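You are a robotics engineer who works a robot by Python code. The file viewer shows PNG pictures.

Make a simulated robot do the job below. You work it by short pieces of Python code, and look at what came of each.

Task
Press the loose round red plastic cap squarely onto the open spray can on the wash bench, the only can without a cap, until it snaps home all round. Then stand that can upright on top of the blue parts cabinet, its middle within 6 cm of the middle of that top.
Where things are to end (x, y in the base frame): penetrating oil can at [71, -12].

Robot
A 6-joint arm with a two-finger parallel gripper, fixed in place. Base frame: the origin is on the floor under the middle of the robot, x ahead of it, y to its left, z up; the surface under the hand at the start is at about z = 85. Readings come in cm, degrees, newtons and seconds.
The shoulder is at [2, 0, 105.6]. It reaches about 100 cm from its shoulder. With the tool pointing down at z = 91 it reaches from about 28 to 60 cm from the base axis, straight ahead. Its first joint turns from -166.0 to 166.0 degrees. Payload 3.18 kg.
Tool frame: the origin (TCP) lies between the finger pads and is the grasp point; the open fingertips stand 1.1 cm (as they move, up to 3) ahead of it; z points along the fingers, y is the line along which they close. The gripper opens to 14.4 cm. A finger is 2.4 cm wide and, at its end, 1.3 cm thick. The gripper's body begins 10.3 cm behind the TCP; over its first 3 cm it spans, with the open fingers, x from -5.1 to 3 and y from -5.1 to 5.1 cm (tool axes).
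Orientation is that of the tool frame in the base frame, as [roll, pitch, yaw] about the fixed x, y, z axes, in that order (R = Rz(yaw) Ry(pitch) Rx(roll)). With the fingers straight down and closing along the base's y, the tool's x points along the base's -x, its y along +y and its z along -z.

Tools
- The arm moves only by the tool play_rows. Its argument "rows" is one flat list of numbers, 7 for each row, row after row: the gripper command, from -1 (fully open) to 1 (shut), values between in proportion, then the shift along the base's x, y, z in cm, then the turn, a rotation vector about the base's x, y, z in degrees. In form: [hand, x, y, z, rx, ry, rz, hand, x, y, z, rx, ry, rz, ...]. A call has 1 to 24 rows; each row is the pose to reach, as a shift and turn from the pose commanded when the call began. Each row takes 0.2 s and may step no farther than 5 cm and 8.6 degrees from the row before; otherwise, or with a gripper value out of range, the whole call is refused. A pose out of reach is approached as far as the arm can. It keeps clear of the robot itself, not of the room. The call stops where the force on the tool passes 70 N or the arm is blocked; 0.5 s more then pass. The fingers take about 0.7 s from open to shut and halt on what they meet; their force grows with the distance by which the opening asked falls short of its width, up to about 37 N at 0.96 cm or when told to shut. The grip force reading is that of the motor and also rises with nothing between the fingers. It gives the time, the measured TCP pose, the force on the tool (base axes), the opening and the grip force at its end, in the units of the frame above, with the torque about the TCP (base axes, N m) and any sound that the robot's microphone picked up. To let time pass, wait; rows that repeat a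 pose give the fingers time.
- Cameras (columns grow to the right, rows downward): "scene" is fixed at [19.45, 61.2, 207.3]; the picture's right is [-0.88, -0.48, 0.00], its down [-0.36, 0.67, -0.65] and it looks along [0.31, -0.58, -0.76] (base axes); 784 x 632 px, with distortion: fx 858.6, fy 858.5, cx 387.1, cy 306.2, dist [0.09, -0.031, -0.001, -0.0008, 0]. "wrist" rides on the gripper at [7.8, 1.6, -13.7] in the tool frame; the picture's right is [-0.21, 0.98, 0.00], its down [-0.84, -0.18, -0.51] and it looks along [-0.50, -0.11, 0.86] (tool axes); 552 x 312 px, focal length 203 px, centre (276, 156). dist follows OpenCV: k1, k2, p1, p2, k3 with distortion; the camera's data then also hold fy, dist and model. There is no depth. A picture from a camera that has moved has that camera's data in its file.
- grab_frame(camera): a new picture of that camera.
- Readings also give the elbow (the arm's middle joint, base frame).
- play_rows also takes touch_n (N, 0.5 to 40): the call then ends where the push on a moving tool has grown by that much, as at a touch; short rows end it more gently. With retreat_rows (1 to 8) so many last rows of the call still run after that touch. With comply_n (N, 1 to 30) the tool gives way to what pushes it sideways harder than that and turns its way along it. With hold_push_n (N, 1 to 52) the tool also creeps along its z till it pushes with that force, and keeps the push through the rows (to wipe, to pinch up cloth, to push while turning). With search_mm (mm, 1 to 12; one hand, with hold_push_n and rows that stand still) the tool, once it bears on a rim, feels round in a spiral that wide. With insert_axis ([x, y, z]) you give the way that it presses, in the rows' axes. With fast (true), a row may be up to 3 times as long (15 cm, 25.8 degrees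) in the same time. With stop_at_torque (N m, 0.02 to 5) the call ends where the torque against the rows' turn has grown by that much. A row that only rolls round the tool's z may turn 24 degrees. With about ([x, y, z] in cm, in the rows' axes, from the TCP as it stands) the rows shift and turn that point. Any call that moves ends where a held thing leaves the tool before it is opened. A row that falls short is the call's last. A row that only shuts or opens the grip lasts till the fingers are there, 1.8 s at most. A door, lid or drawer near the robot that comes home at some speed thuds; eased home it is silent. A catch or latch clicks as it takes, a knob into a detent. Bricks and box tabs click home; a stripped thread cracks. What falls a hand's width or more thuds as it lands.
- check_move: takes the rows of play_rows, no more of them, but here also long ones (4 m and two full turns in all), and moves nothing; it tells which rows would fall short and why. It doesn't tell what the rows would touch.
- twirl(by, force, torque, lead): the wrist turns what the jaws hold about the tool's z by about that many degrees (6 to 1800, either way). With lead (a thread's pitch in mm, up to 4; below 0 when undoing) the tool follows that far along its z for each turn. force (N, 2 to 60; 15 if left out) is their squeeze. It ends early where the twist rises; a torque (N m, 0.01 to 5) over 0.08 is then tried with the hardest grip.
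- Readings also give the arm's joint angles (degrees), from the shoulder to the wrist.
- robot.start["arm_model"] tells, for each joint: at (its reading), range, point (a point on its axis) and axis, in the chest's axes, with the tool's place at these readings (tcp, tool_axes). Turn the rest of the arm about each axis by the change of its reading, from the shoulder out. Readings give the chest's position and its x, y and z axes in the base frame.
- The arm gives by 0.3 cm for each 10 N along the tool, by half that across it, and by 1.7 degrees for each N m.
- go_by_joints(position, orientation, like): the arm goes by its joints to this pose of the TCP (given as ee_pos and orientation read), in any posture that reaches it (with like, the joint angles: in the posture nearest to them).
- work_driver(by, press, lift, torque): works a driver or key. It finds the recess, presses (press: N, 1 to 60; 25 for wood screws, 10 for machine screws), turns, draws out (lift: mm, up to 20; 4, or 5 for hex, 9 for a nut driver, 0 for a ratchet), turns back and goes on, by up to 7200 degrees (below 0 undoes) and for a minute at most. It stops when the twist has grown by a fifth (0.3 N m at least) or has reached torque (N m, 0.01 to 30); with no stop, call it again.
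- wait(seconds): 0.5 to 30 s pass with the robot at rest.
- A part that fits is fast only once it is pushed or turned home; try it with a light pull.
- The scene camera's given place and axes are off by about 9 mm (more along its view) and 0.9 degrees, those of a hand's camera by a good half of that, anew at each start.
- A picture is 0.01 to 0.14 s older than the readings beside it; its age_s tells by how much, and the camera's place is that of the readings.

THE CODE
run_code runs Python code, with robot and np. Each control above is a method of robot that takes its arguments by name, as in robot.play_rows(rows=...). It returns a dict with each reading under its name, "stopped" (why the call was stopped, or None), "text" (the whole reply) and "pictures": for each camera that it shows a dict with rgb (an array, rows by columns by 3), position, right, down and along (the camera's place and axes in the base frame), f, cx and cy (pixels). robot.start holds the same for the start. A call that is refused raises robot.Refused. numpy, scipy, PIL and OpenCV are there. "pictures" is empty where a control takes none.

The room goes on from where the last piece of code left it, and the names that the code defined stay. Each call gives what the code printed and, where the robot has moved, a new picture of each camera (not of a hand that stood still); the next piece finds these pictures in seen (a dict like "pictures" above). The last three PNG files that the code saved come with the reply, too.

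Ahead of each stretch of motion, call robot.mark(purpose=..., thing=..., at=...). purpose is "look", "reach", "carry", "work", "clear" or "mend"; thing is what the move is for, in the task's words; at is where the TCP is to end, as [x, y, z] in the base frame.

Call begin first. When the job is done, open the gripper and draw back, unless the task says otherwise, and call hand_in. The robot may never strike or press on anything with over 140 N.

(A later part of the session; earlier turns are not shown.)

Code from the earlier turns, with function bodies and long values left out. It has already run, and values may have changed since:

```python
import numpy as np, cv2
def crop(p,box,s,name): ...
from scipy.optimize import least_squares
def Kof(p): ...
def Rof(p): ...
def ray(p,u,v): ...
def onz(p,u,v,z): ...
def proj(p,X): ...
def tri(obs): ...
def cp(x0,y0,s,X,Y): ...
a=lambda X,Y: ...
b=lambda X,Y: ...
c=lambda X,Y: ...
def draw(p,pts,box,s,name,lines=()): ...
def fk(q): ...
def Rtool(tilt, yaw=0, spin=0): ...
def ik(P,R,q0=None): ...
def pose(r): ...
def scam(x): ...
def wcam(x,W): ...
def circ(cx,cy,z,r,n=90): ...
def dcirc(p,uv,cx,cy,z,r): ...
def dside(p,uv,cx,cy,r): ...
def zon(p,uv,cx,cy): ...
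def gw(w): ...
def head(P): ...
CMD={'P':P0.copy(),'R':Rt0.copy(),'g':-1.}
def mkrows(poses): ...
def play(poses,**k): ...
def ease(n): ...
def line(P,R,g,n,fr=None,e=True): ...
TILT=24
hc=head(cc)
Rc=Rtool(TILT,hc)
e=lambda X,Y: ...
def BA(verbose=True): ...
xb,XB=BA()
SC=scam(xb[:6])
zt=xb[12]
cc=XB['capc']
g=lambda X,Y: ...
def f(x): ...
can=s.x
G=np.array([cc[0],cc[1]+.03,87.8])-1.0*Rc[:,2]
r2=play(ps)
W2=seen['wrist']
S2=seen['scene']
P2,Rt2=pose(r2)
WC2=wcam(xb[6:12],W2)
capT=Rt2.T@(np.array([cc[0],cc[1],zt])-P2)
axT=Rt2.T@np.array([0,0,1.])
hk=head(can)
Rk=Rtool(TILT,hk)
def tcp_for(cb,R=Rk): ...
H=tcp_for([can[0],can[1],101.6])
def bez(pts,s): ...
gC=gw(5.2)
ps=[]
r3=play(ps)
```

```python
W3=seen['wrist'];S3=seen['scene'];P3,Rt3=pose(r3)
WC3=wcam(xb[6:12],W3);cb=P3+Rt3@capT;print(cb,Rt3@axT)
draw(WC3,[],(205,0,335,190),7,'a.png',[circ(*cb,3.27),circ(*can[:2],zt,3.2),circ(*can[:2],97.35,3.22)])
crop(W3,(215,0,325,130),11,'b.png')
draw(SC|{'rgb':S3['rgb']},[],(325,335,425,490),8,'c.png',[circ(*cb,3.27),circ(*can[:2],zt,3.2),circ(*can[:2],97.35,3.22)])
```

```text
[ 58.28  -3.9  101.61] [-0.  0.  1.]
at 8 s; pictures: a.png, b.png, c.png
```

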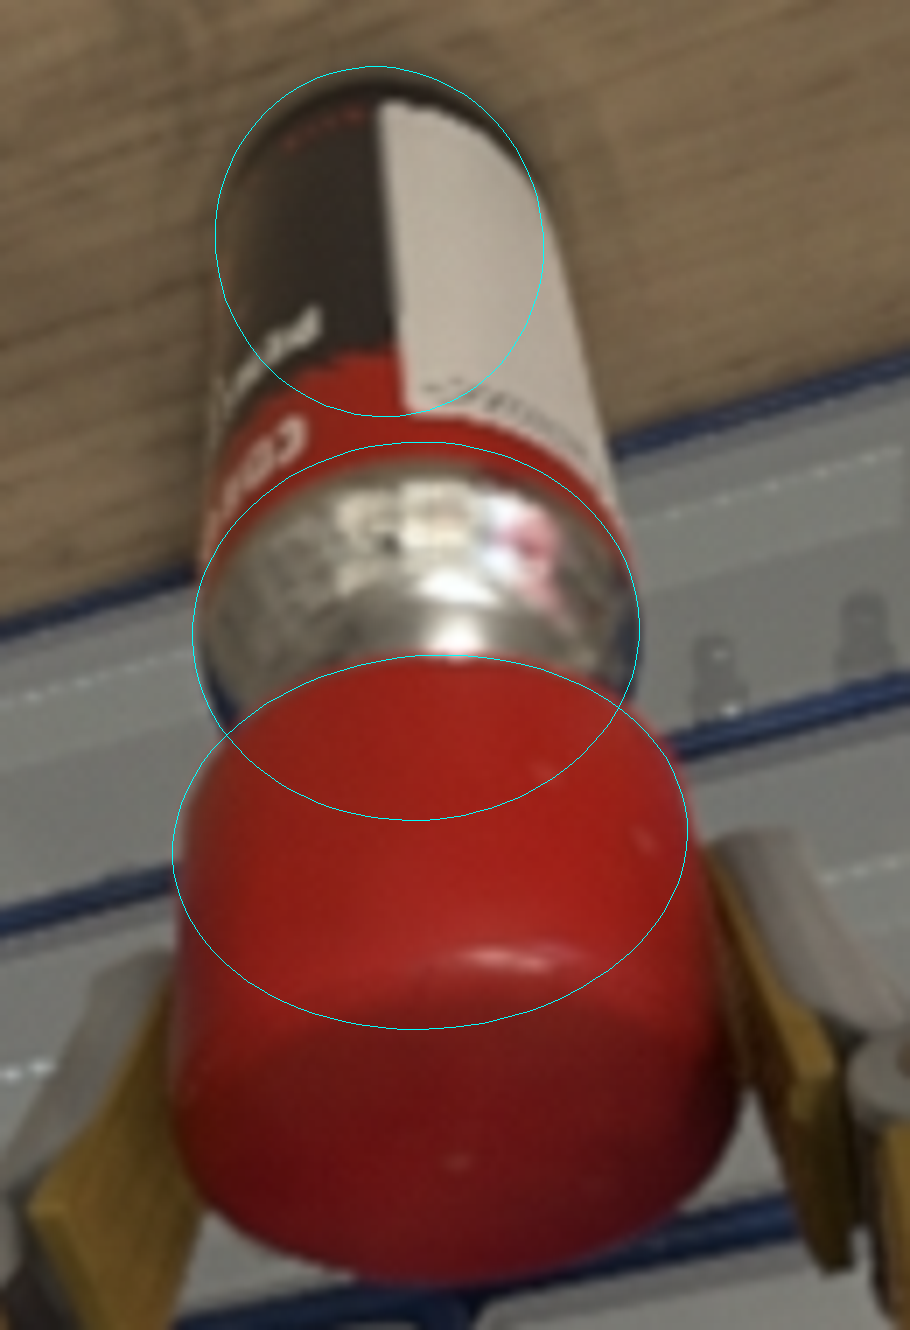

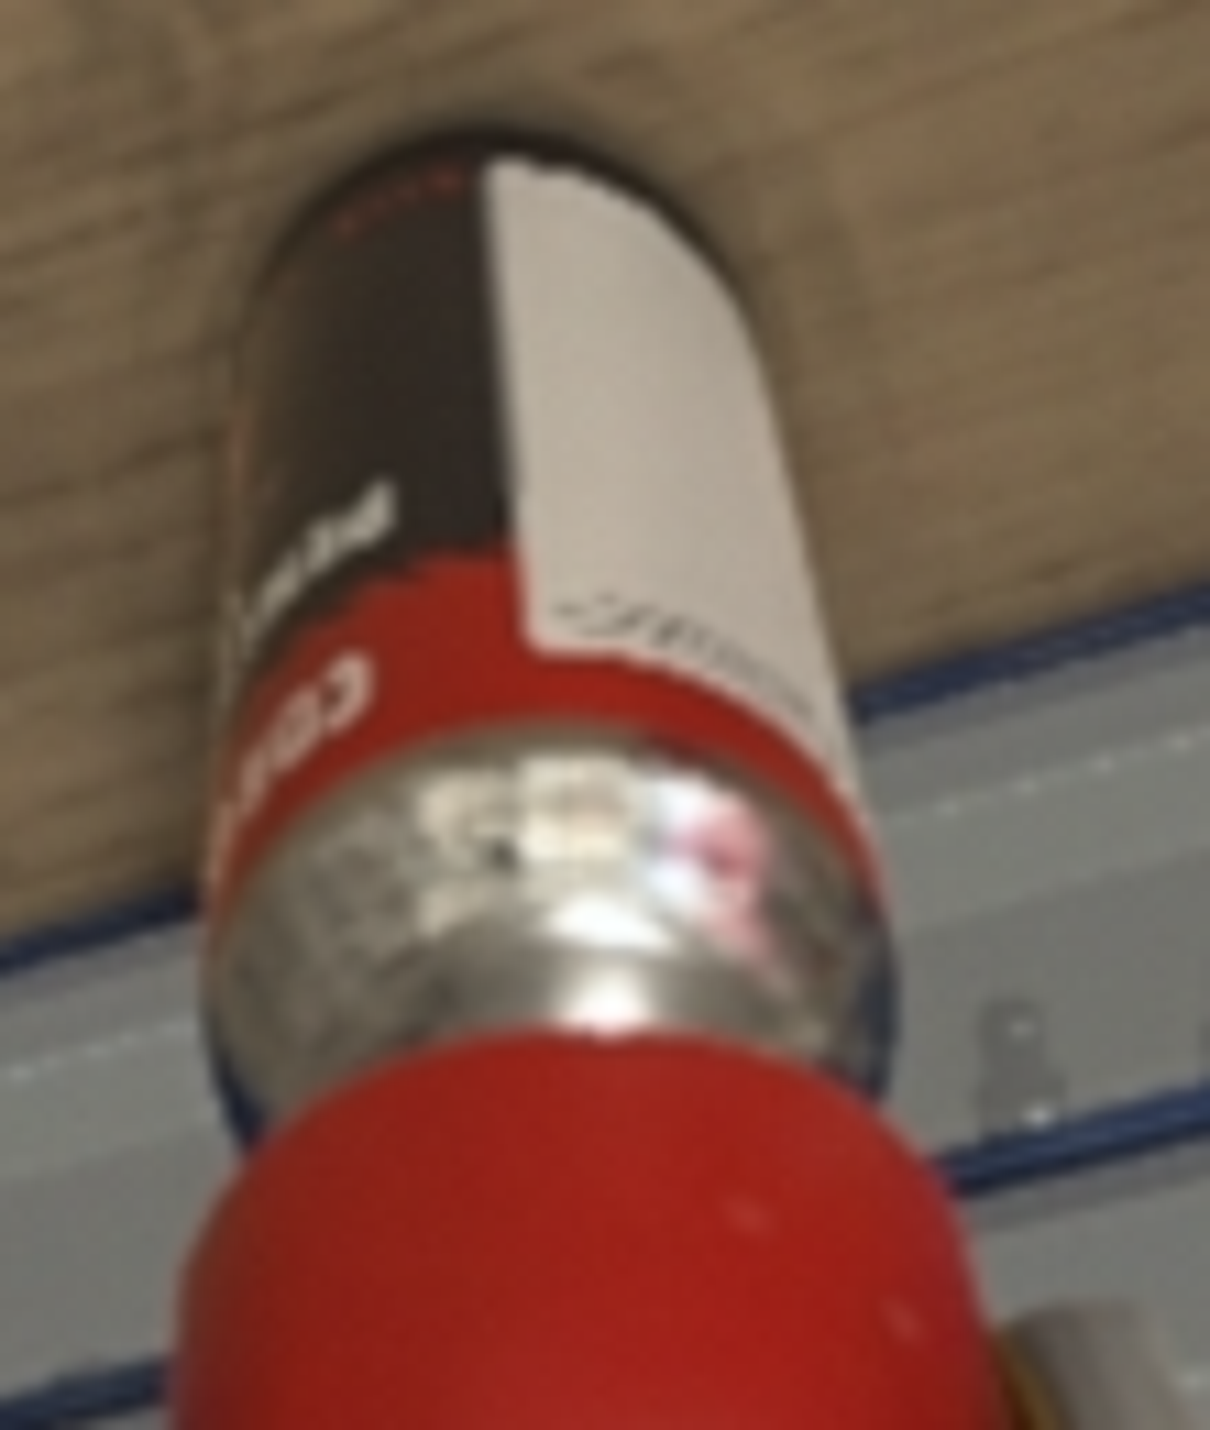

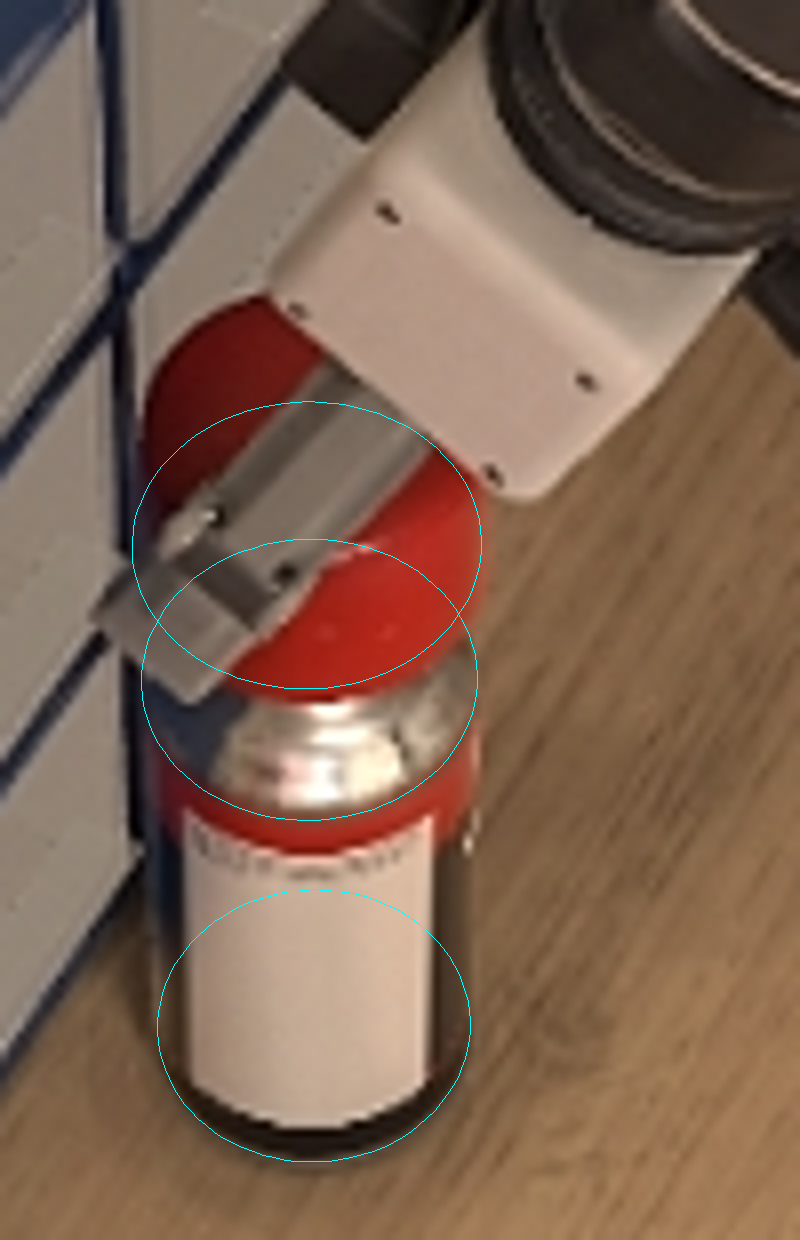

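```python
from scipy.ndimage import map_coordinates,gaussian_filter1d
def avg(cam,n=5):
    ims=[]
    for i in range(n):
        r=robot.grab_frame(camera=cam);p=r['pictures'][cam];ims.append(p['rgb'].astype(float))
    p=dict(p);p['f_rgb']=np.mean(ims,0);p['rgb']=p['f_rgb'].round().astype(np.uint8);return p
S3a=avg('scene');W3a=avg('wrist')
def edge(img,uv,nrm,w=3.):
    t=np.arange(-w,w+.01,.1);pts=np.array(uv)[None]+t[:,None]*np.array(nrm)[None]
    v=np.stack([map_coordinates(img[...,k].astype(float),[pts[:,1],pts[:,0]],order=3,mode='nearest') for k in range(3)],1)
    d=np.linalg.norm(gaussian_filter1d(v,4,axis=0,order=1,mode='nearest'),axis=1);i=np.argmax(d);return pts[i],t[i],d[i]*10
def side_pts(p,cx,cy,r,zs,sgn):
    v=np.array([cx,cy])-p['position'][:2];L=np.linalg.norm(v);u=v/L;n=np.array([u[1],-u[0]])*sgn
    q=np.array([cx,cy])-u*r*r/L+n*r*np.sqrt(1-r*r/L/L)
    X=np.array([[*q,z] for z in zs]);uv=proj(p,X);nn=proj(p,X+[*n*.1,0])-uv;return uv,nn/np.linalg.norm(nn,axis=1)[:,None]
def meas_side(p,img,cx,cy,r,zs,sgn,w=2.5):
    uv,nn=side_pts(p,cx,cy,r,zs,sgn);E=[edge(img,u,n,w) for u,n in zip(uv,nn)]
    return np.array([dside(p,e_[0],cx,cy,0) for e_ in E]),np.array([e_[2] for e_ in E])
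def meas_rim(p,img,cx,cy,z,r,angs,w=3):
    X=np.array([[cx+r*np.cos(t),cy+r*np.sin(t),z] for t in np.radians(angs)]);uv=proj(p,X);nn=proj(p,X+(X-[cx,cy,z])*.02)-uv;nn/=np.linalg.norm(nn,axis=1)[:,None]
    return [edge(img,u,n,w)[0] for u,n in zip(uv,nn)]
for nm,p,img in(('scene',SC,S3a['f_rgb']),('wrist',WC3,W3a['f_rgb'])):
    for sgn in(1,-1):
        print(nm,sgn,'can',*meas_side(p,img,*can[:2],3.25,np.arange(86,97.5,1.),sgn))
        print(nm,sgn,'cap',*meas_side(p,img,*cb[:2],3.25,np.arange(101.8,106,.5),sgn))
crop(S3a,(335,360,395,450),14,'a.png')
rw=meas_rim(WC3,W3a['f_rgb'],*can[:2],97.45,3.22,np.arange(115,236,10));rs=meas_rim(SC,S3a['f_rgb'],*can[:2],97.45,3.22,np.arange(75,170,10),2)
f=lambda x:[dcirc(WC3,u,x[0],x[1],x[2],3.25) for u in rw]+[dcirc(SC,u,x[0],x[1],x[2],3.25) for u in rs]
s=least_squares(f,[*can[:2],97.4]);print('can rim',s.x,s.fun)
cw=meas_rim(WC3,W3a['f_rgb'],*cb,3.27,np.arange(125,236,10));cs=meas_rim(SC,S3a['f_rgb'],*cb,3.27,np.arange(105,190,10),2.5)
f=lambda x:[dcirc(WC3,u,x[0],x[1],x[2],3.27) for u in cw]+[dcirc(SC,u,x[0],x[1],x[2],3.27) for u in cs]
s=least_squares(f,cb);print('cap rim',s.x,s.fun)
```

```text
scene 1 can [3.18 3.19 3.17 3.11 3.14 3.15 3.   3.16 3.3  3.31 2.96 3.07] [38.5  40.23 37.86 26.32 30.53 35.04 81.11 24.77 29.26 94.73 29.88  9.78]
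scene 1 cap [3.22 3.24 3.24 3.44 3.35 2.93 3.49 3.48 3.35] [ 23.94  27.32  27.19  49.41 119.47  35.48   3.29   1.66   2.72]
scene -1 can [3.3  3.3  3.04 3.06 3.35 3.55 3.56 3.58 3.56 3.56 3.57 3.57] [ 52.66  47.72  33.41  36.47  27.26 115.55  90.83 148.31 131.84 113.91
  86.04  99.62]
scene -1 cap [3.53 3.52 3.5  3.5  3.5  3.5  3.51 3.53 3.51] [114.88 115.71 106.36 105.6  103.37  95.01  95.1  100.82 109.95]
wrist 1 can [3.15 3.16 3.14 3.16 3.46 3.11 3.15 3.02 3.19 3.13 3.18 3.15] [11.78 19.   10.87 10.54  9.24 29.96 26.57 11.8   9.12 37.98 39.03 28.88]
wrist 1 cap [3.15 3.23 3.15 3.15 3.3  3.36 3.2  3.18 3.13] [39.79 28.53 37.36 50.62 14.6  20.84 18.18 12.2  12.28]
wrist -1 can [3.31 3.35 3.32 3.33 3.31 3.31 3.28 3.3  3.31 3.05 3.16 3.2 ] [60.63 60.65 63.74 65.32 63.8  60.04 57.4  65.06 91.18 66.66 46.6  54.95]
wrist -1 cap [3.29 3.3  3.27 3.32 3.33 3.35 3.2  3.17 3.15] [43.81 41.4  17.46 22.22 20.39 15.11  9.77 19.64 13.86]
can rim [57.95 -3.74 98.05] [ 0.14  0.21  0.25 -0.21 -0.08 -0.07 -0.07 -0.08  0.26  0.21  0.12  0.11
 -0.11  0.22  0.05 -0.01 -0.05 -0.02 -0.07 -0.06 -0.12 -0.14 -0.1 ]
cap rim [ 58.03  -3.61 101.87] [-0.16 -0.19 -0.18 -0.13 -0.11 -0.07 -0.02 -0.    0.1   0.02  0.03  0.04
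  0.1   0.14  0.14  0.1   0.1   0.1   0.08  0.03  0.04]
at 8 s; pictures: a.png
```

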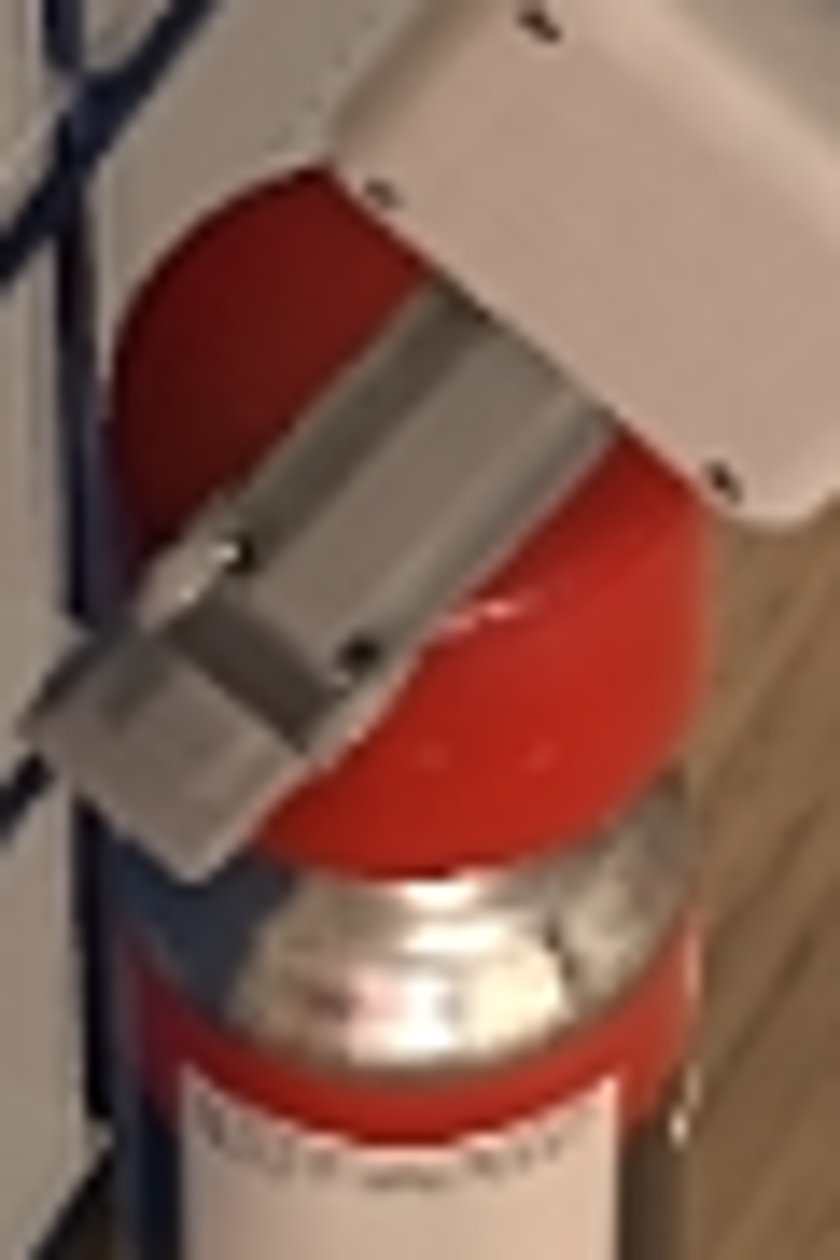

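```python
D=tcp_for([can[0],can[1]+.02,96.6])
robot.mark(purpose='work',thing='red plastic cap',at=tcp_for([can[0],can[1],97.4]).round(1).tolist())
zs=[101.0,100.4,99.8,99.3,98.9,98.6,98.35,98.1,97.9,97.7,97.5,97.3,97.1,96.9,96.7]
ps=[(tcp_for([can[0],can[1]+.02,z]),Rk,gC) for z in zs]
r4=play(ps,touch_n=4)
P4,Rt4=pose(r4);print(P4+Rt4@capT)
crop(r4['pictures']['wrist'],(205,30,335,190),7,'a.png');crop(r4['pictures']['scene'],(325,360,425,490),9,'b.png')
```

```text
t: 11.0
ee_pos: [57.74, -3.82, 101.85]
orientation: [-179.8, 24.0, 176.2]
ft_force: [-0.2, -0.5, 0.6]
ft_torque: [0.05, 0.01, 0.01]
grip_width: 6.49
grasp_force: 37.2
joint angles: [3.8, 17.1, 0.0, 107.6, -0.3, 31.4, 0.2]
elbow: [17.18, -0.87, 142.09]
joints allow a turn about the tool's z of: [170.0, -170.0]
chest position: [-0.1, 0.01, 105.59]
chest axes: [[1.0, 0.0, 0.0], [0.0, 1.0, 0.0], [0.0, 0.0, 1.0]]
stopped in row 11: the force on the tool changed by as much as was asked; the commanded pose now lies on the row's line, as far along as the tool got
[58.16 -3.89 98.01]
Traceback (most recent call last):
  File "code15", line 7, in <module>
    crop(r4['pictures']['wrist'],(205,30,335,190),7,'a.png');crop(r4['pictures']['scene'],(325,360,425,490),9,'b.png')
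         ~~~~~~~~~~~~~~^^^^^^^^^
KeyError: 'wrist'
at 11 s; pictures: scene, wrist
```

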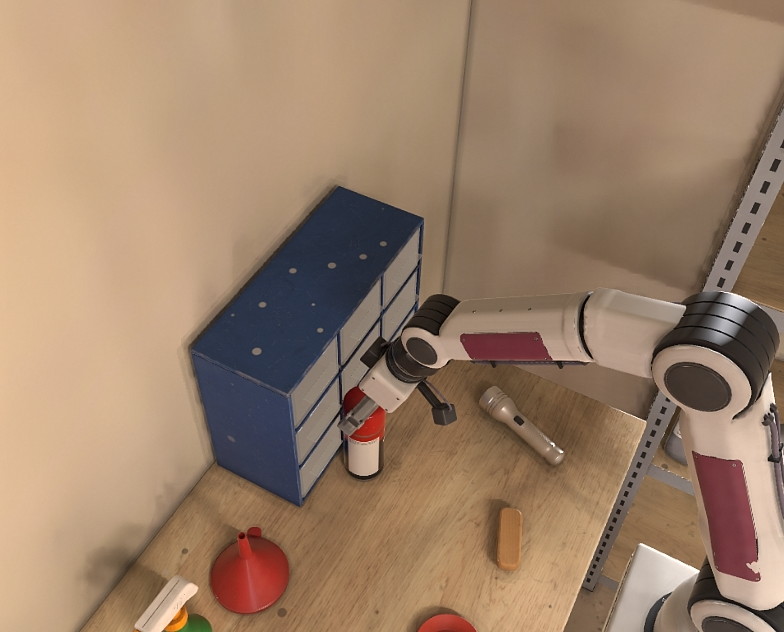

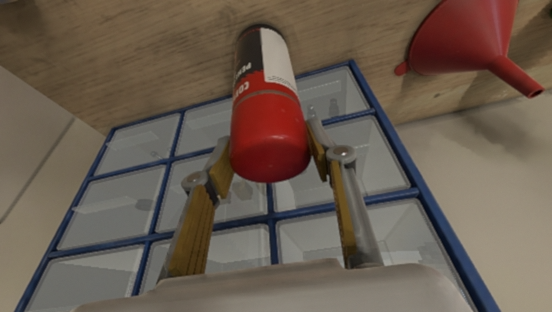

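```python
W4=avg('wrist');S4=avg('scene')
crop(W4,(215,55,325,190),9,'a.png');crop(S4,(335,375,395,465),14,'b.png')
```

```text
at 11 s; pictures: a.png, b.png
```

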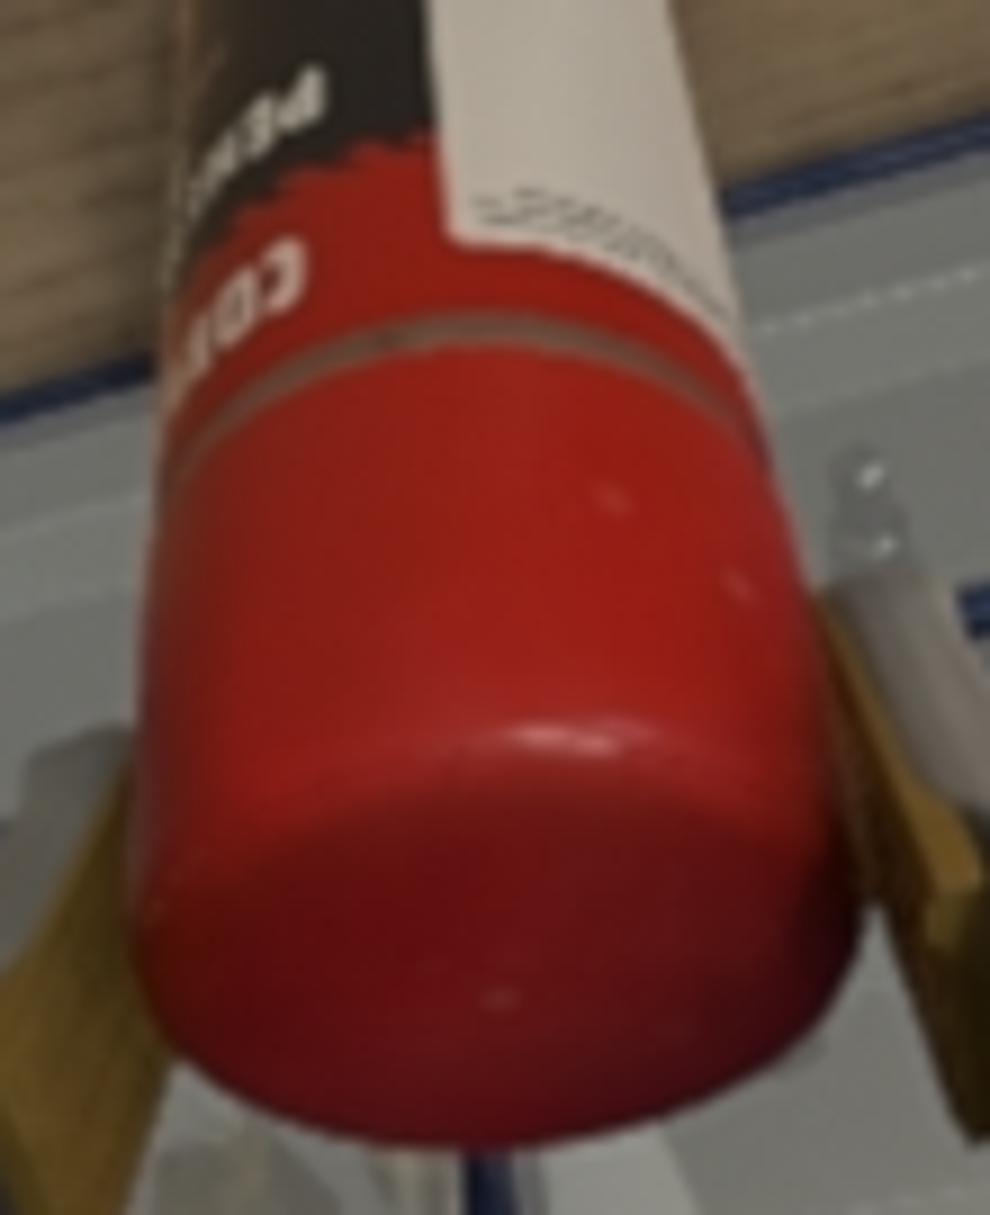

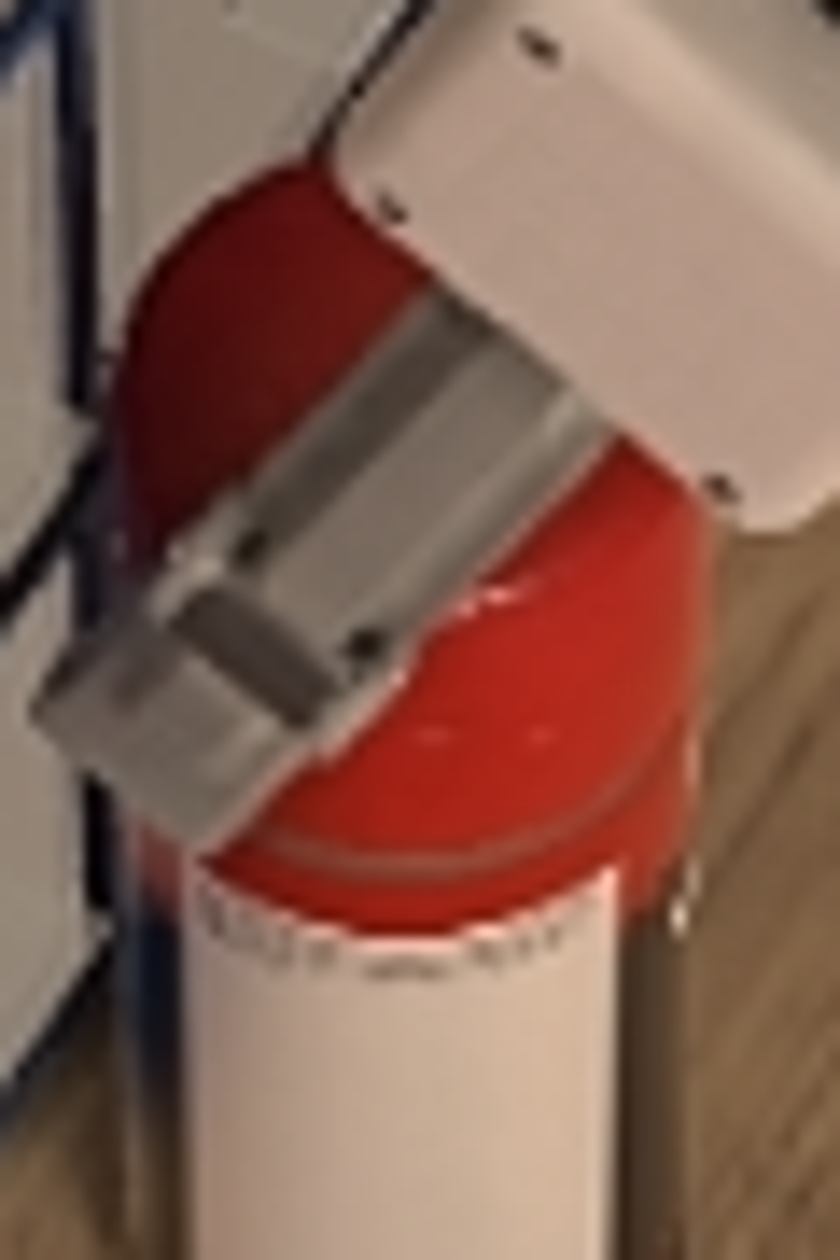

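```python
CMD.update(P=np.array([D[0],D[1],P4[2]]),R=Rk,g=gC);Pt=CMD['P'].copy()
fw=np.array([np.cos(np.radians(hk)),np.sin(np.radians(hk)),0])
def pressP(d): return Pt+np.array([0,0,-d])+fw*0.17*d
ps=[(pressP(d),Rk,gC) for d in (.15,.3,.45,.6,.75,.9,1.05,1.2,1.3)]
r5=play(ps)
P5,Rt5=pose(r5);print(P5+Rt5@capT)
W5=avg('wrist',2);S5=avg('scene',2)
crop(W5,(215,55,325,190),9,'a.png');crop(S5,(335,375,395,465),14,'b.png')
```

```text
t: 13.1
ee_pos: [57.89, -3.83, 101.75]
orientation: [-179.8, 24.3, 176.2]
ft_force: [-7.1, -1.8, 26.0]
ft_torque: [0.07, 0.15, 0.02]
grip_width: 6.49
grasp_force: 36.8
joint angles: [3.8, 17.3, 0.0, 107.6, -0.3, 30.9, 0.3]
elbow: [17.42, -1.1, 141.99]
joints allow a turn about the tool's z of: [170.0, -170.0]
chest position: [-0.15, 0.01, 105.59]
chest axes: [[1.0, 0.0, 0.0005], [0.0, 1.0, 0.0], [-0.0005, 0.0, 1.0]]
heard: snap
[58.33 -3.91 97.91]
at 13 s; pictures: scene, wrist, a.png, b.png
```

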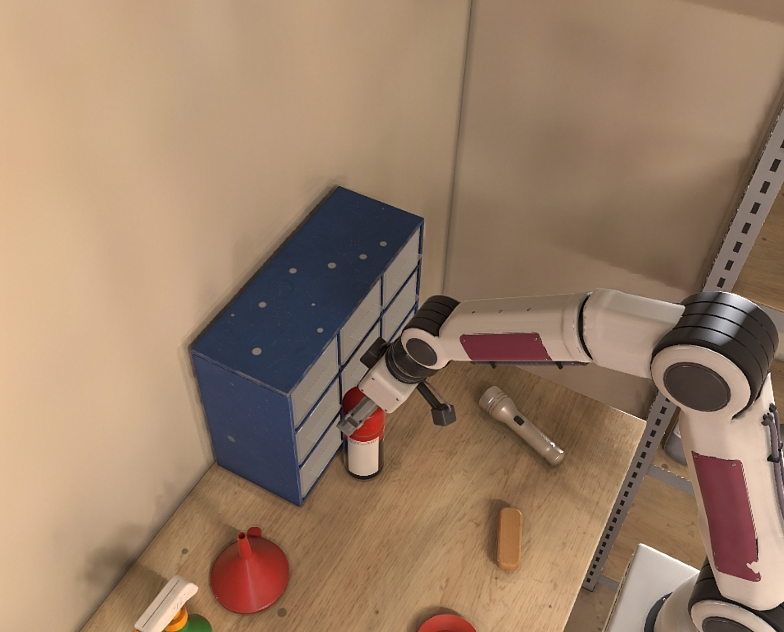

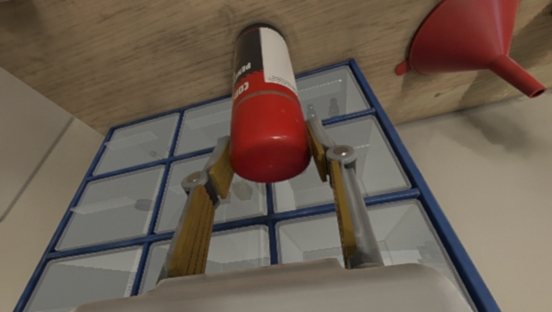

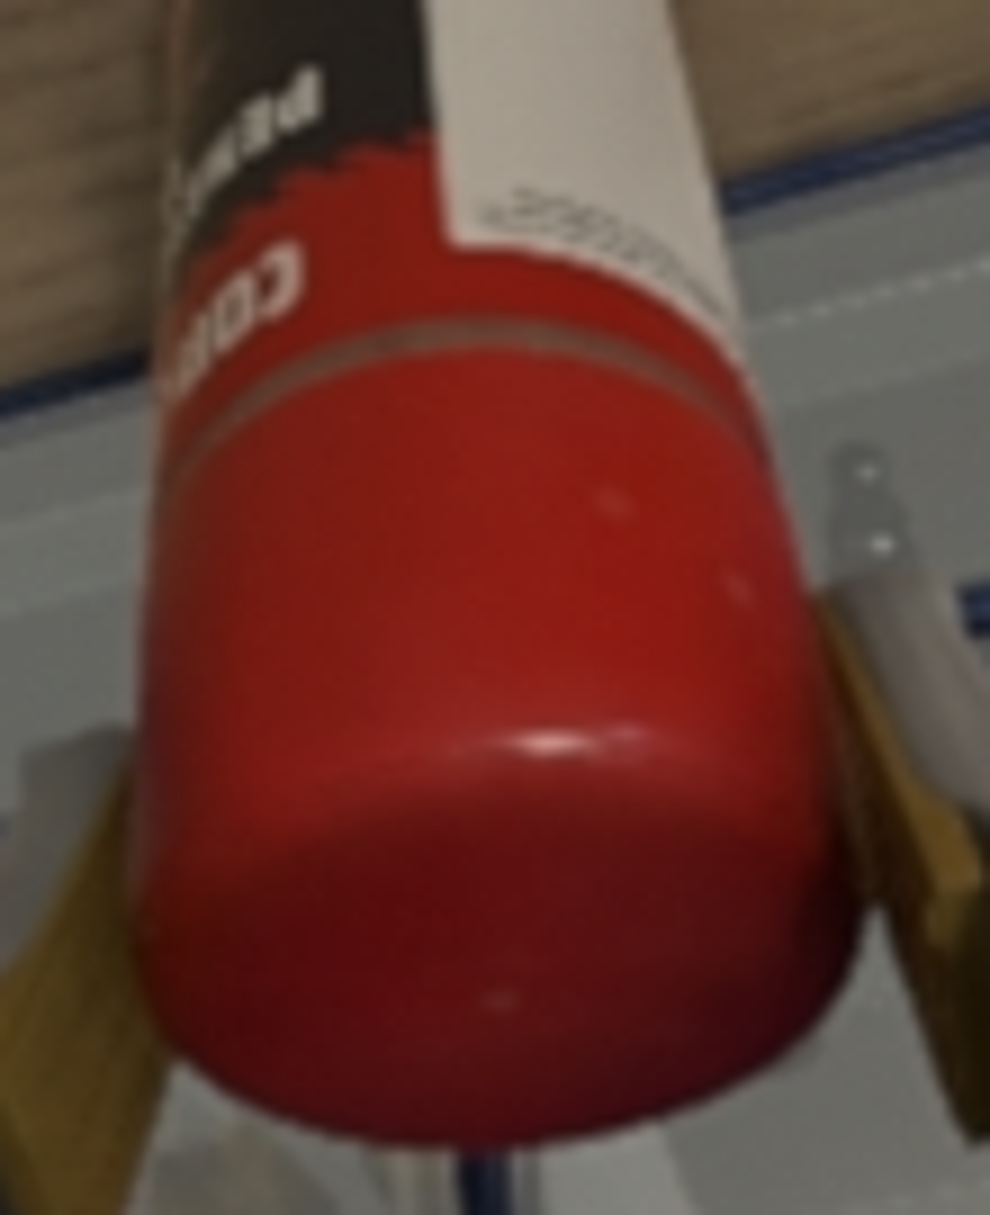

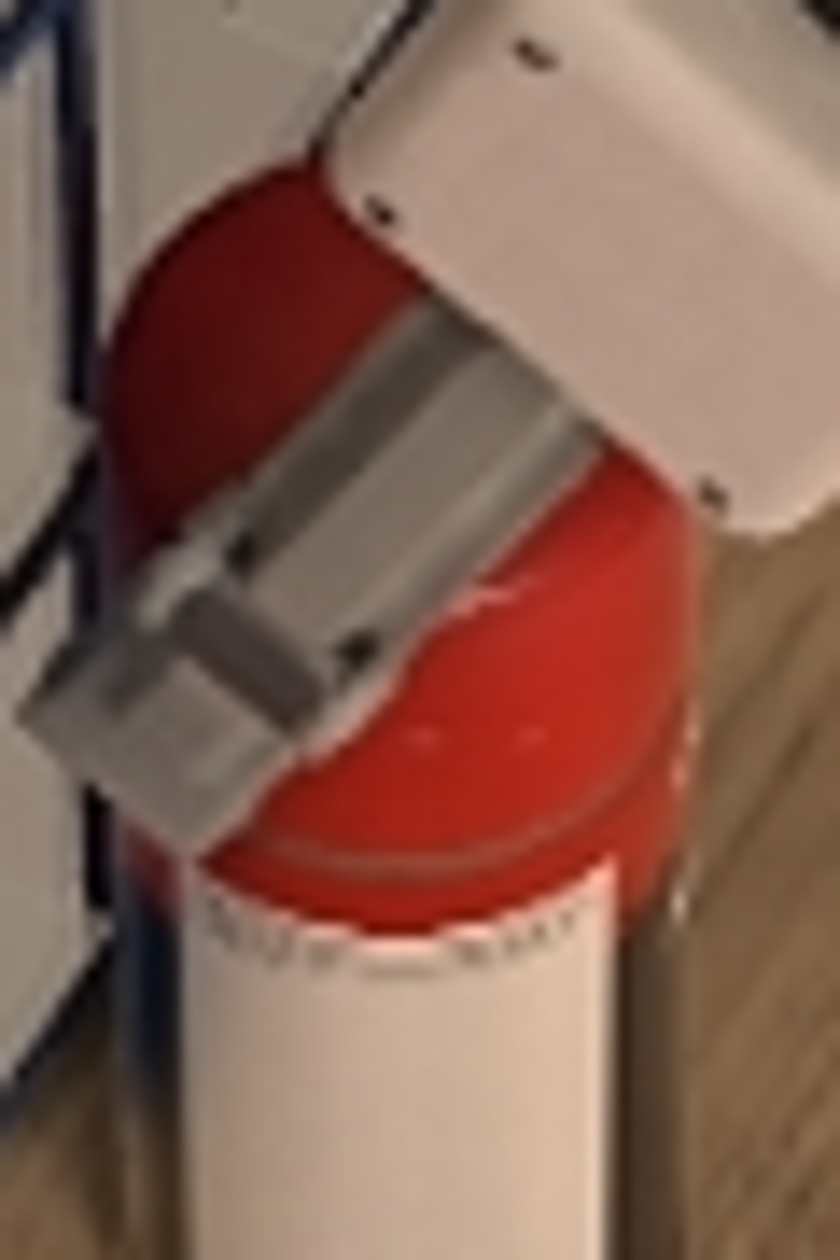

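```python
Pa=CMD['P'].copy();Pb=np.array([57.73,Pt[1]-.04,Pt[2]-1.85])
ps=[(np.r_[Pa[:2]+(Pb-Pa)[:2]*u,Pa[2]+(Pb-Pa)[2]*v],Rk,gC) for u,v in((.5,.1),(1,.3),(1,.55),(1,.8),(1,1),(1,1),(1,1))]
r6=play(ps)
P6,Rt6=pose(r6);print(P6+Rt6@capT)
W6=avg('wrist',2);S6=avg('scene',2)
crop(W6,(215,55,325,190),9,'a.png');crop(S6,(335,375,395,465),14,'b.png')
```

```text
t: 14.6
ee_pos: [57.82, -3.72, 101.42]
orientation: [-179.8, 24.9, 176.0]
ft_force: [-1.7, -0.1, 28.1]
mean force: [-1.71, -0.37, 29.78]
ft_torque: [0.02, -0.08, -0.14]
grip_width: 6.49
grasp_force: 37.0
joint angles: [3.7, 17.2, 0.0, 108.6, -0.7, 29.3, 0.9]
elbow: [17.42, -1.1, 141.99]
joints allow a turn about the tool's z of: [170.0, -170.0]
chest position: [-0.14, 0.01, 105.59]
chest axes: [[1.0, 0.0, 0.0004], [0.0, 1.0, 0.0], [-0.0004, 0.0, 1.0]]
[58.3  -3.8  97.58]
at 15 s; pictures: scene, wrist, a.png, b.png
```

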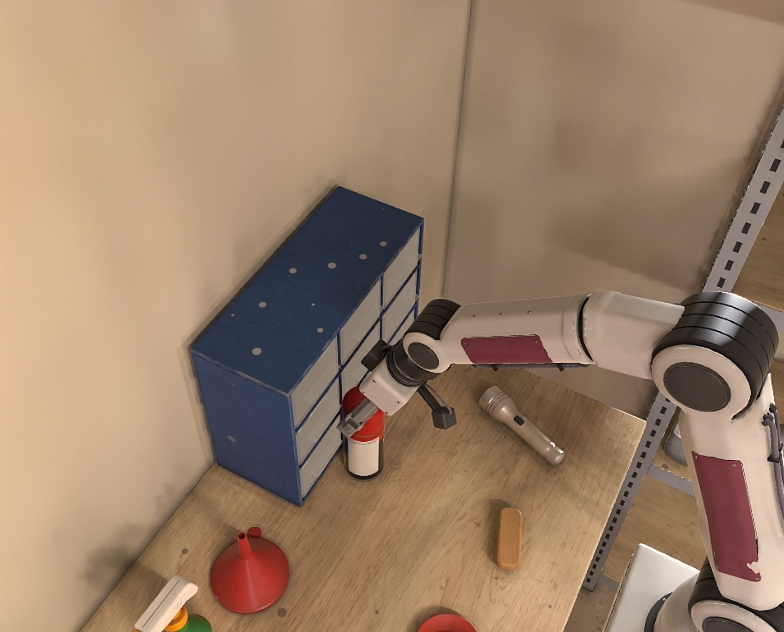

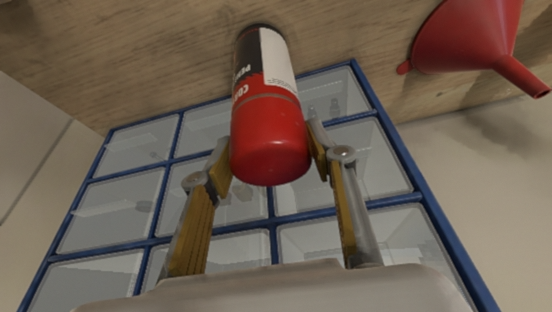

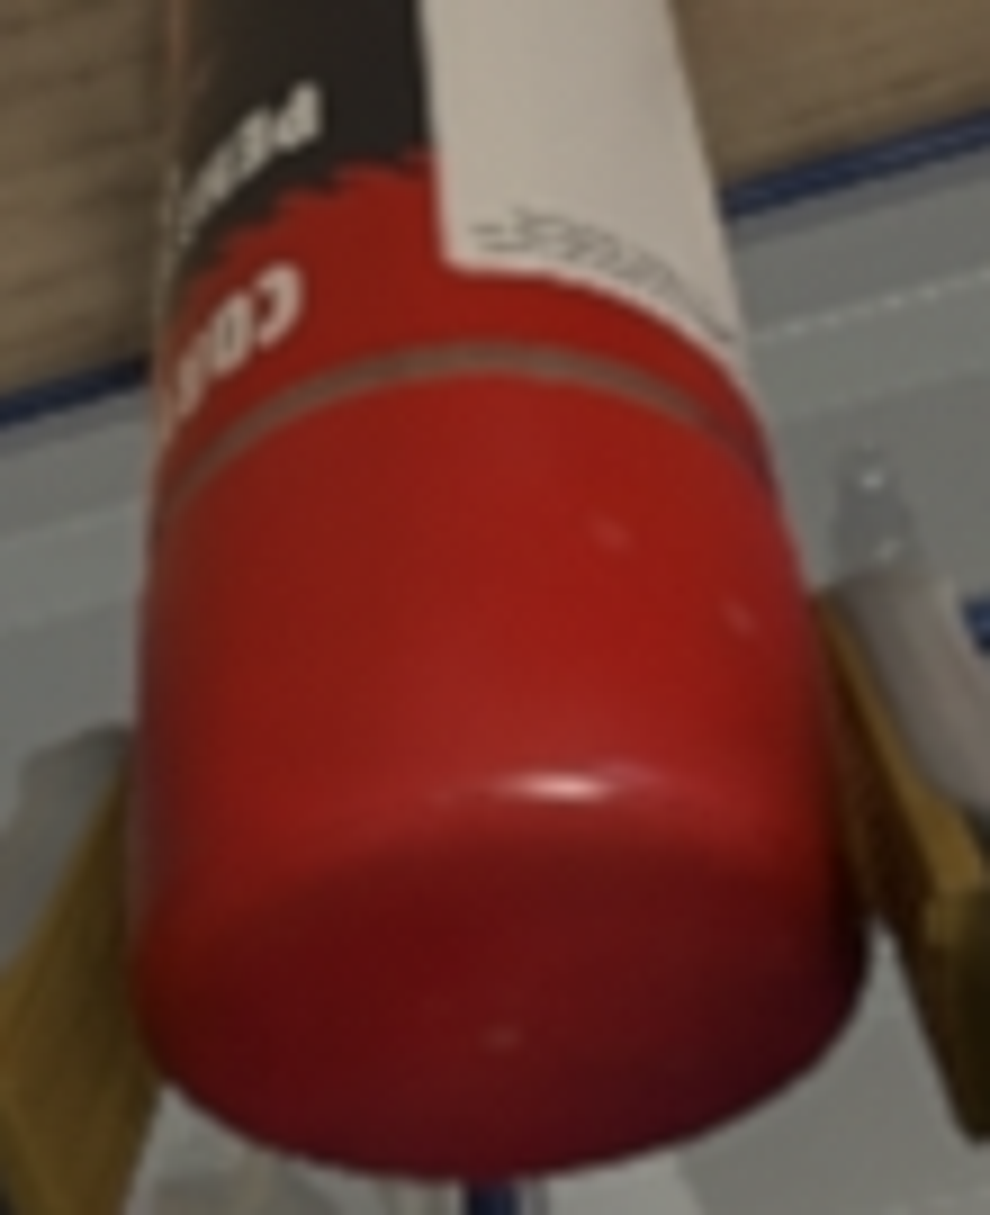

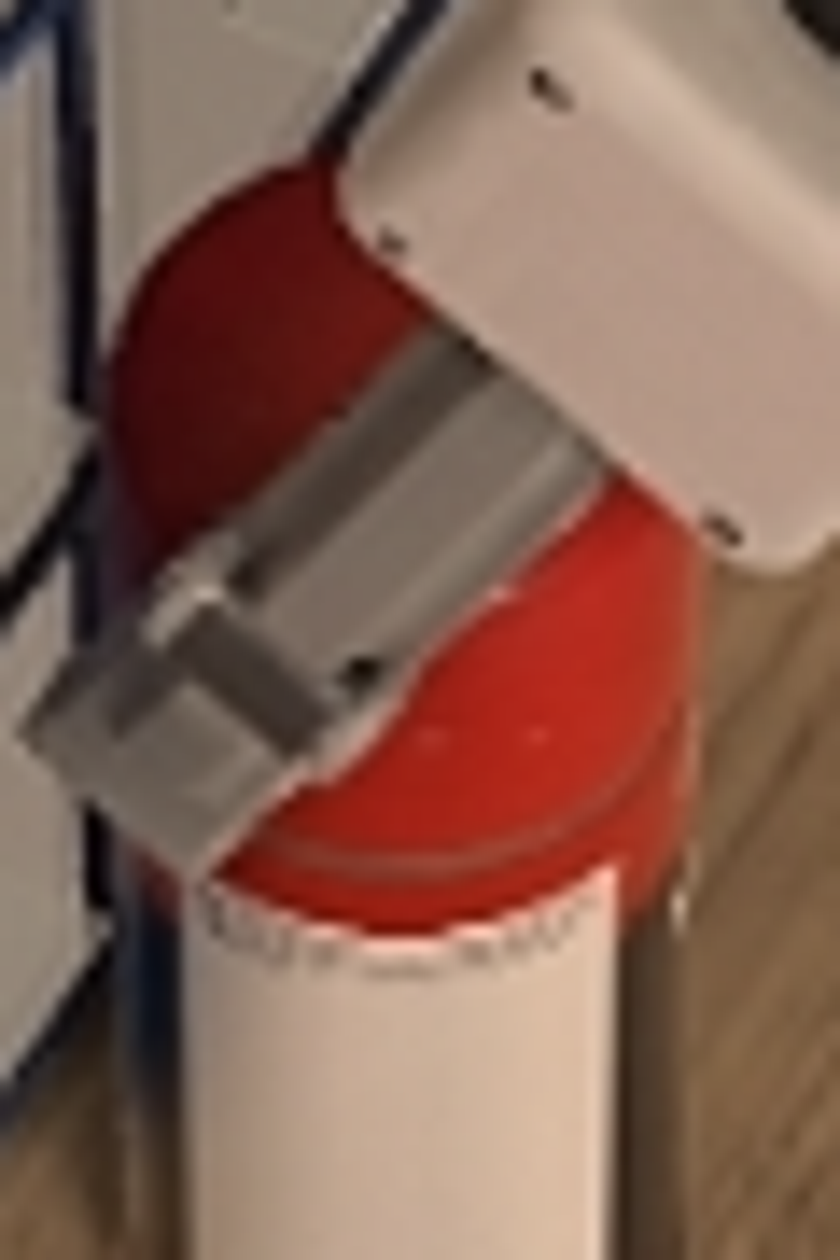

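```python
Pa=CMD['P'].copy();Pu=np.array([57.82,-3.74,P6[2]+.6])
robot.mark(purpose='work',thing='red plastic cap (light pull to check the snap)',at=Pu.round(1).tolist())
ps=line(Pu,Rk,gC,6)+[(Pu,Rk,gC)]*3
r7=play(ps)
P7,Rt7=pose(r7)
W7=avg('wrist',2);S7=avg('scene',3)
crop(W7,(215,10,325,190),7,'a.png')
im=np.hstack([S6['rgb'][375:490,335:395],S7['rgb'][375:490,335:395]]);crop({'rgb':im},(0,0,120,115),11,'b.png')
```

```text
t: 16.4
ee_pos: [57.7, -3.61, 102.05]
orientation: [-179.8, 24.0, 176.3]
ft_force: [-0.2, 0.7, -2.6]
mean force: [-0.09, -0.03, -2.91]
ft_torque: [-0.01, -0.03, 0.01]
grip_width: 6.49
grasp_force: 37.0
joint angles: [3.8, 17.0, 0.0, 107.5, -0.4, 31.6, 0.3]
elbow: [17.05, -0.96, 141.75]
joints allow a turn about the tool's z of: [170.0, -170.0]
chest position: [-0.1, 0.01, 105.59]
chest axes: [[1.0, 0.0, 0.0], [0.0, 1.0, 0.0], [0.0, 0.0, 1.0]]
at 16 s; pictures: scene, wrist, a.png, b.png
```

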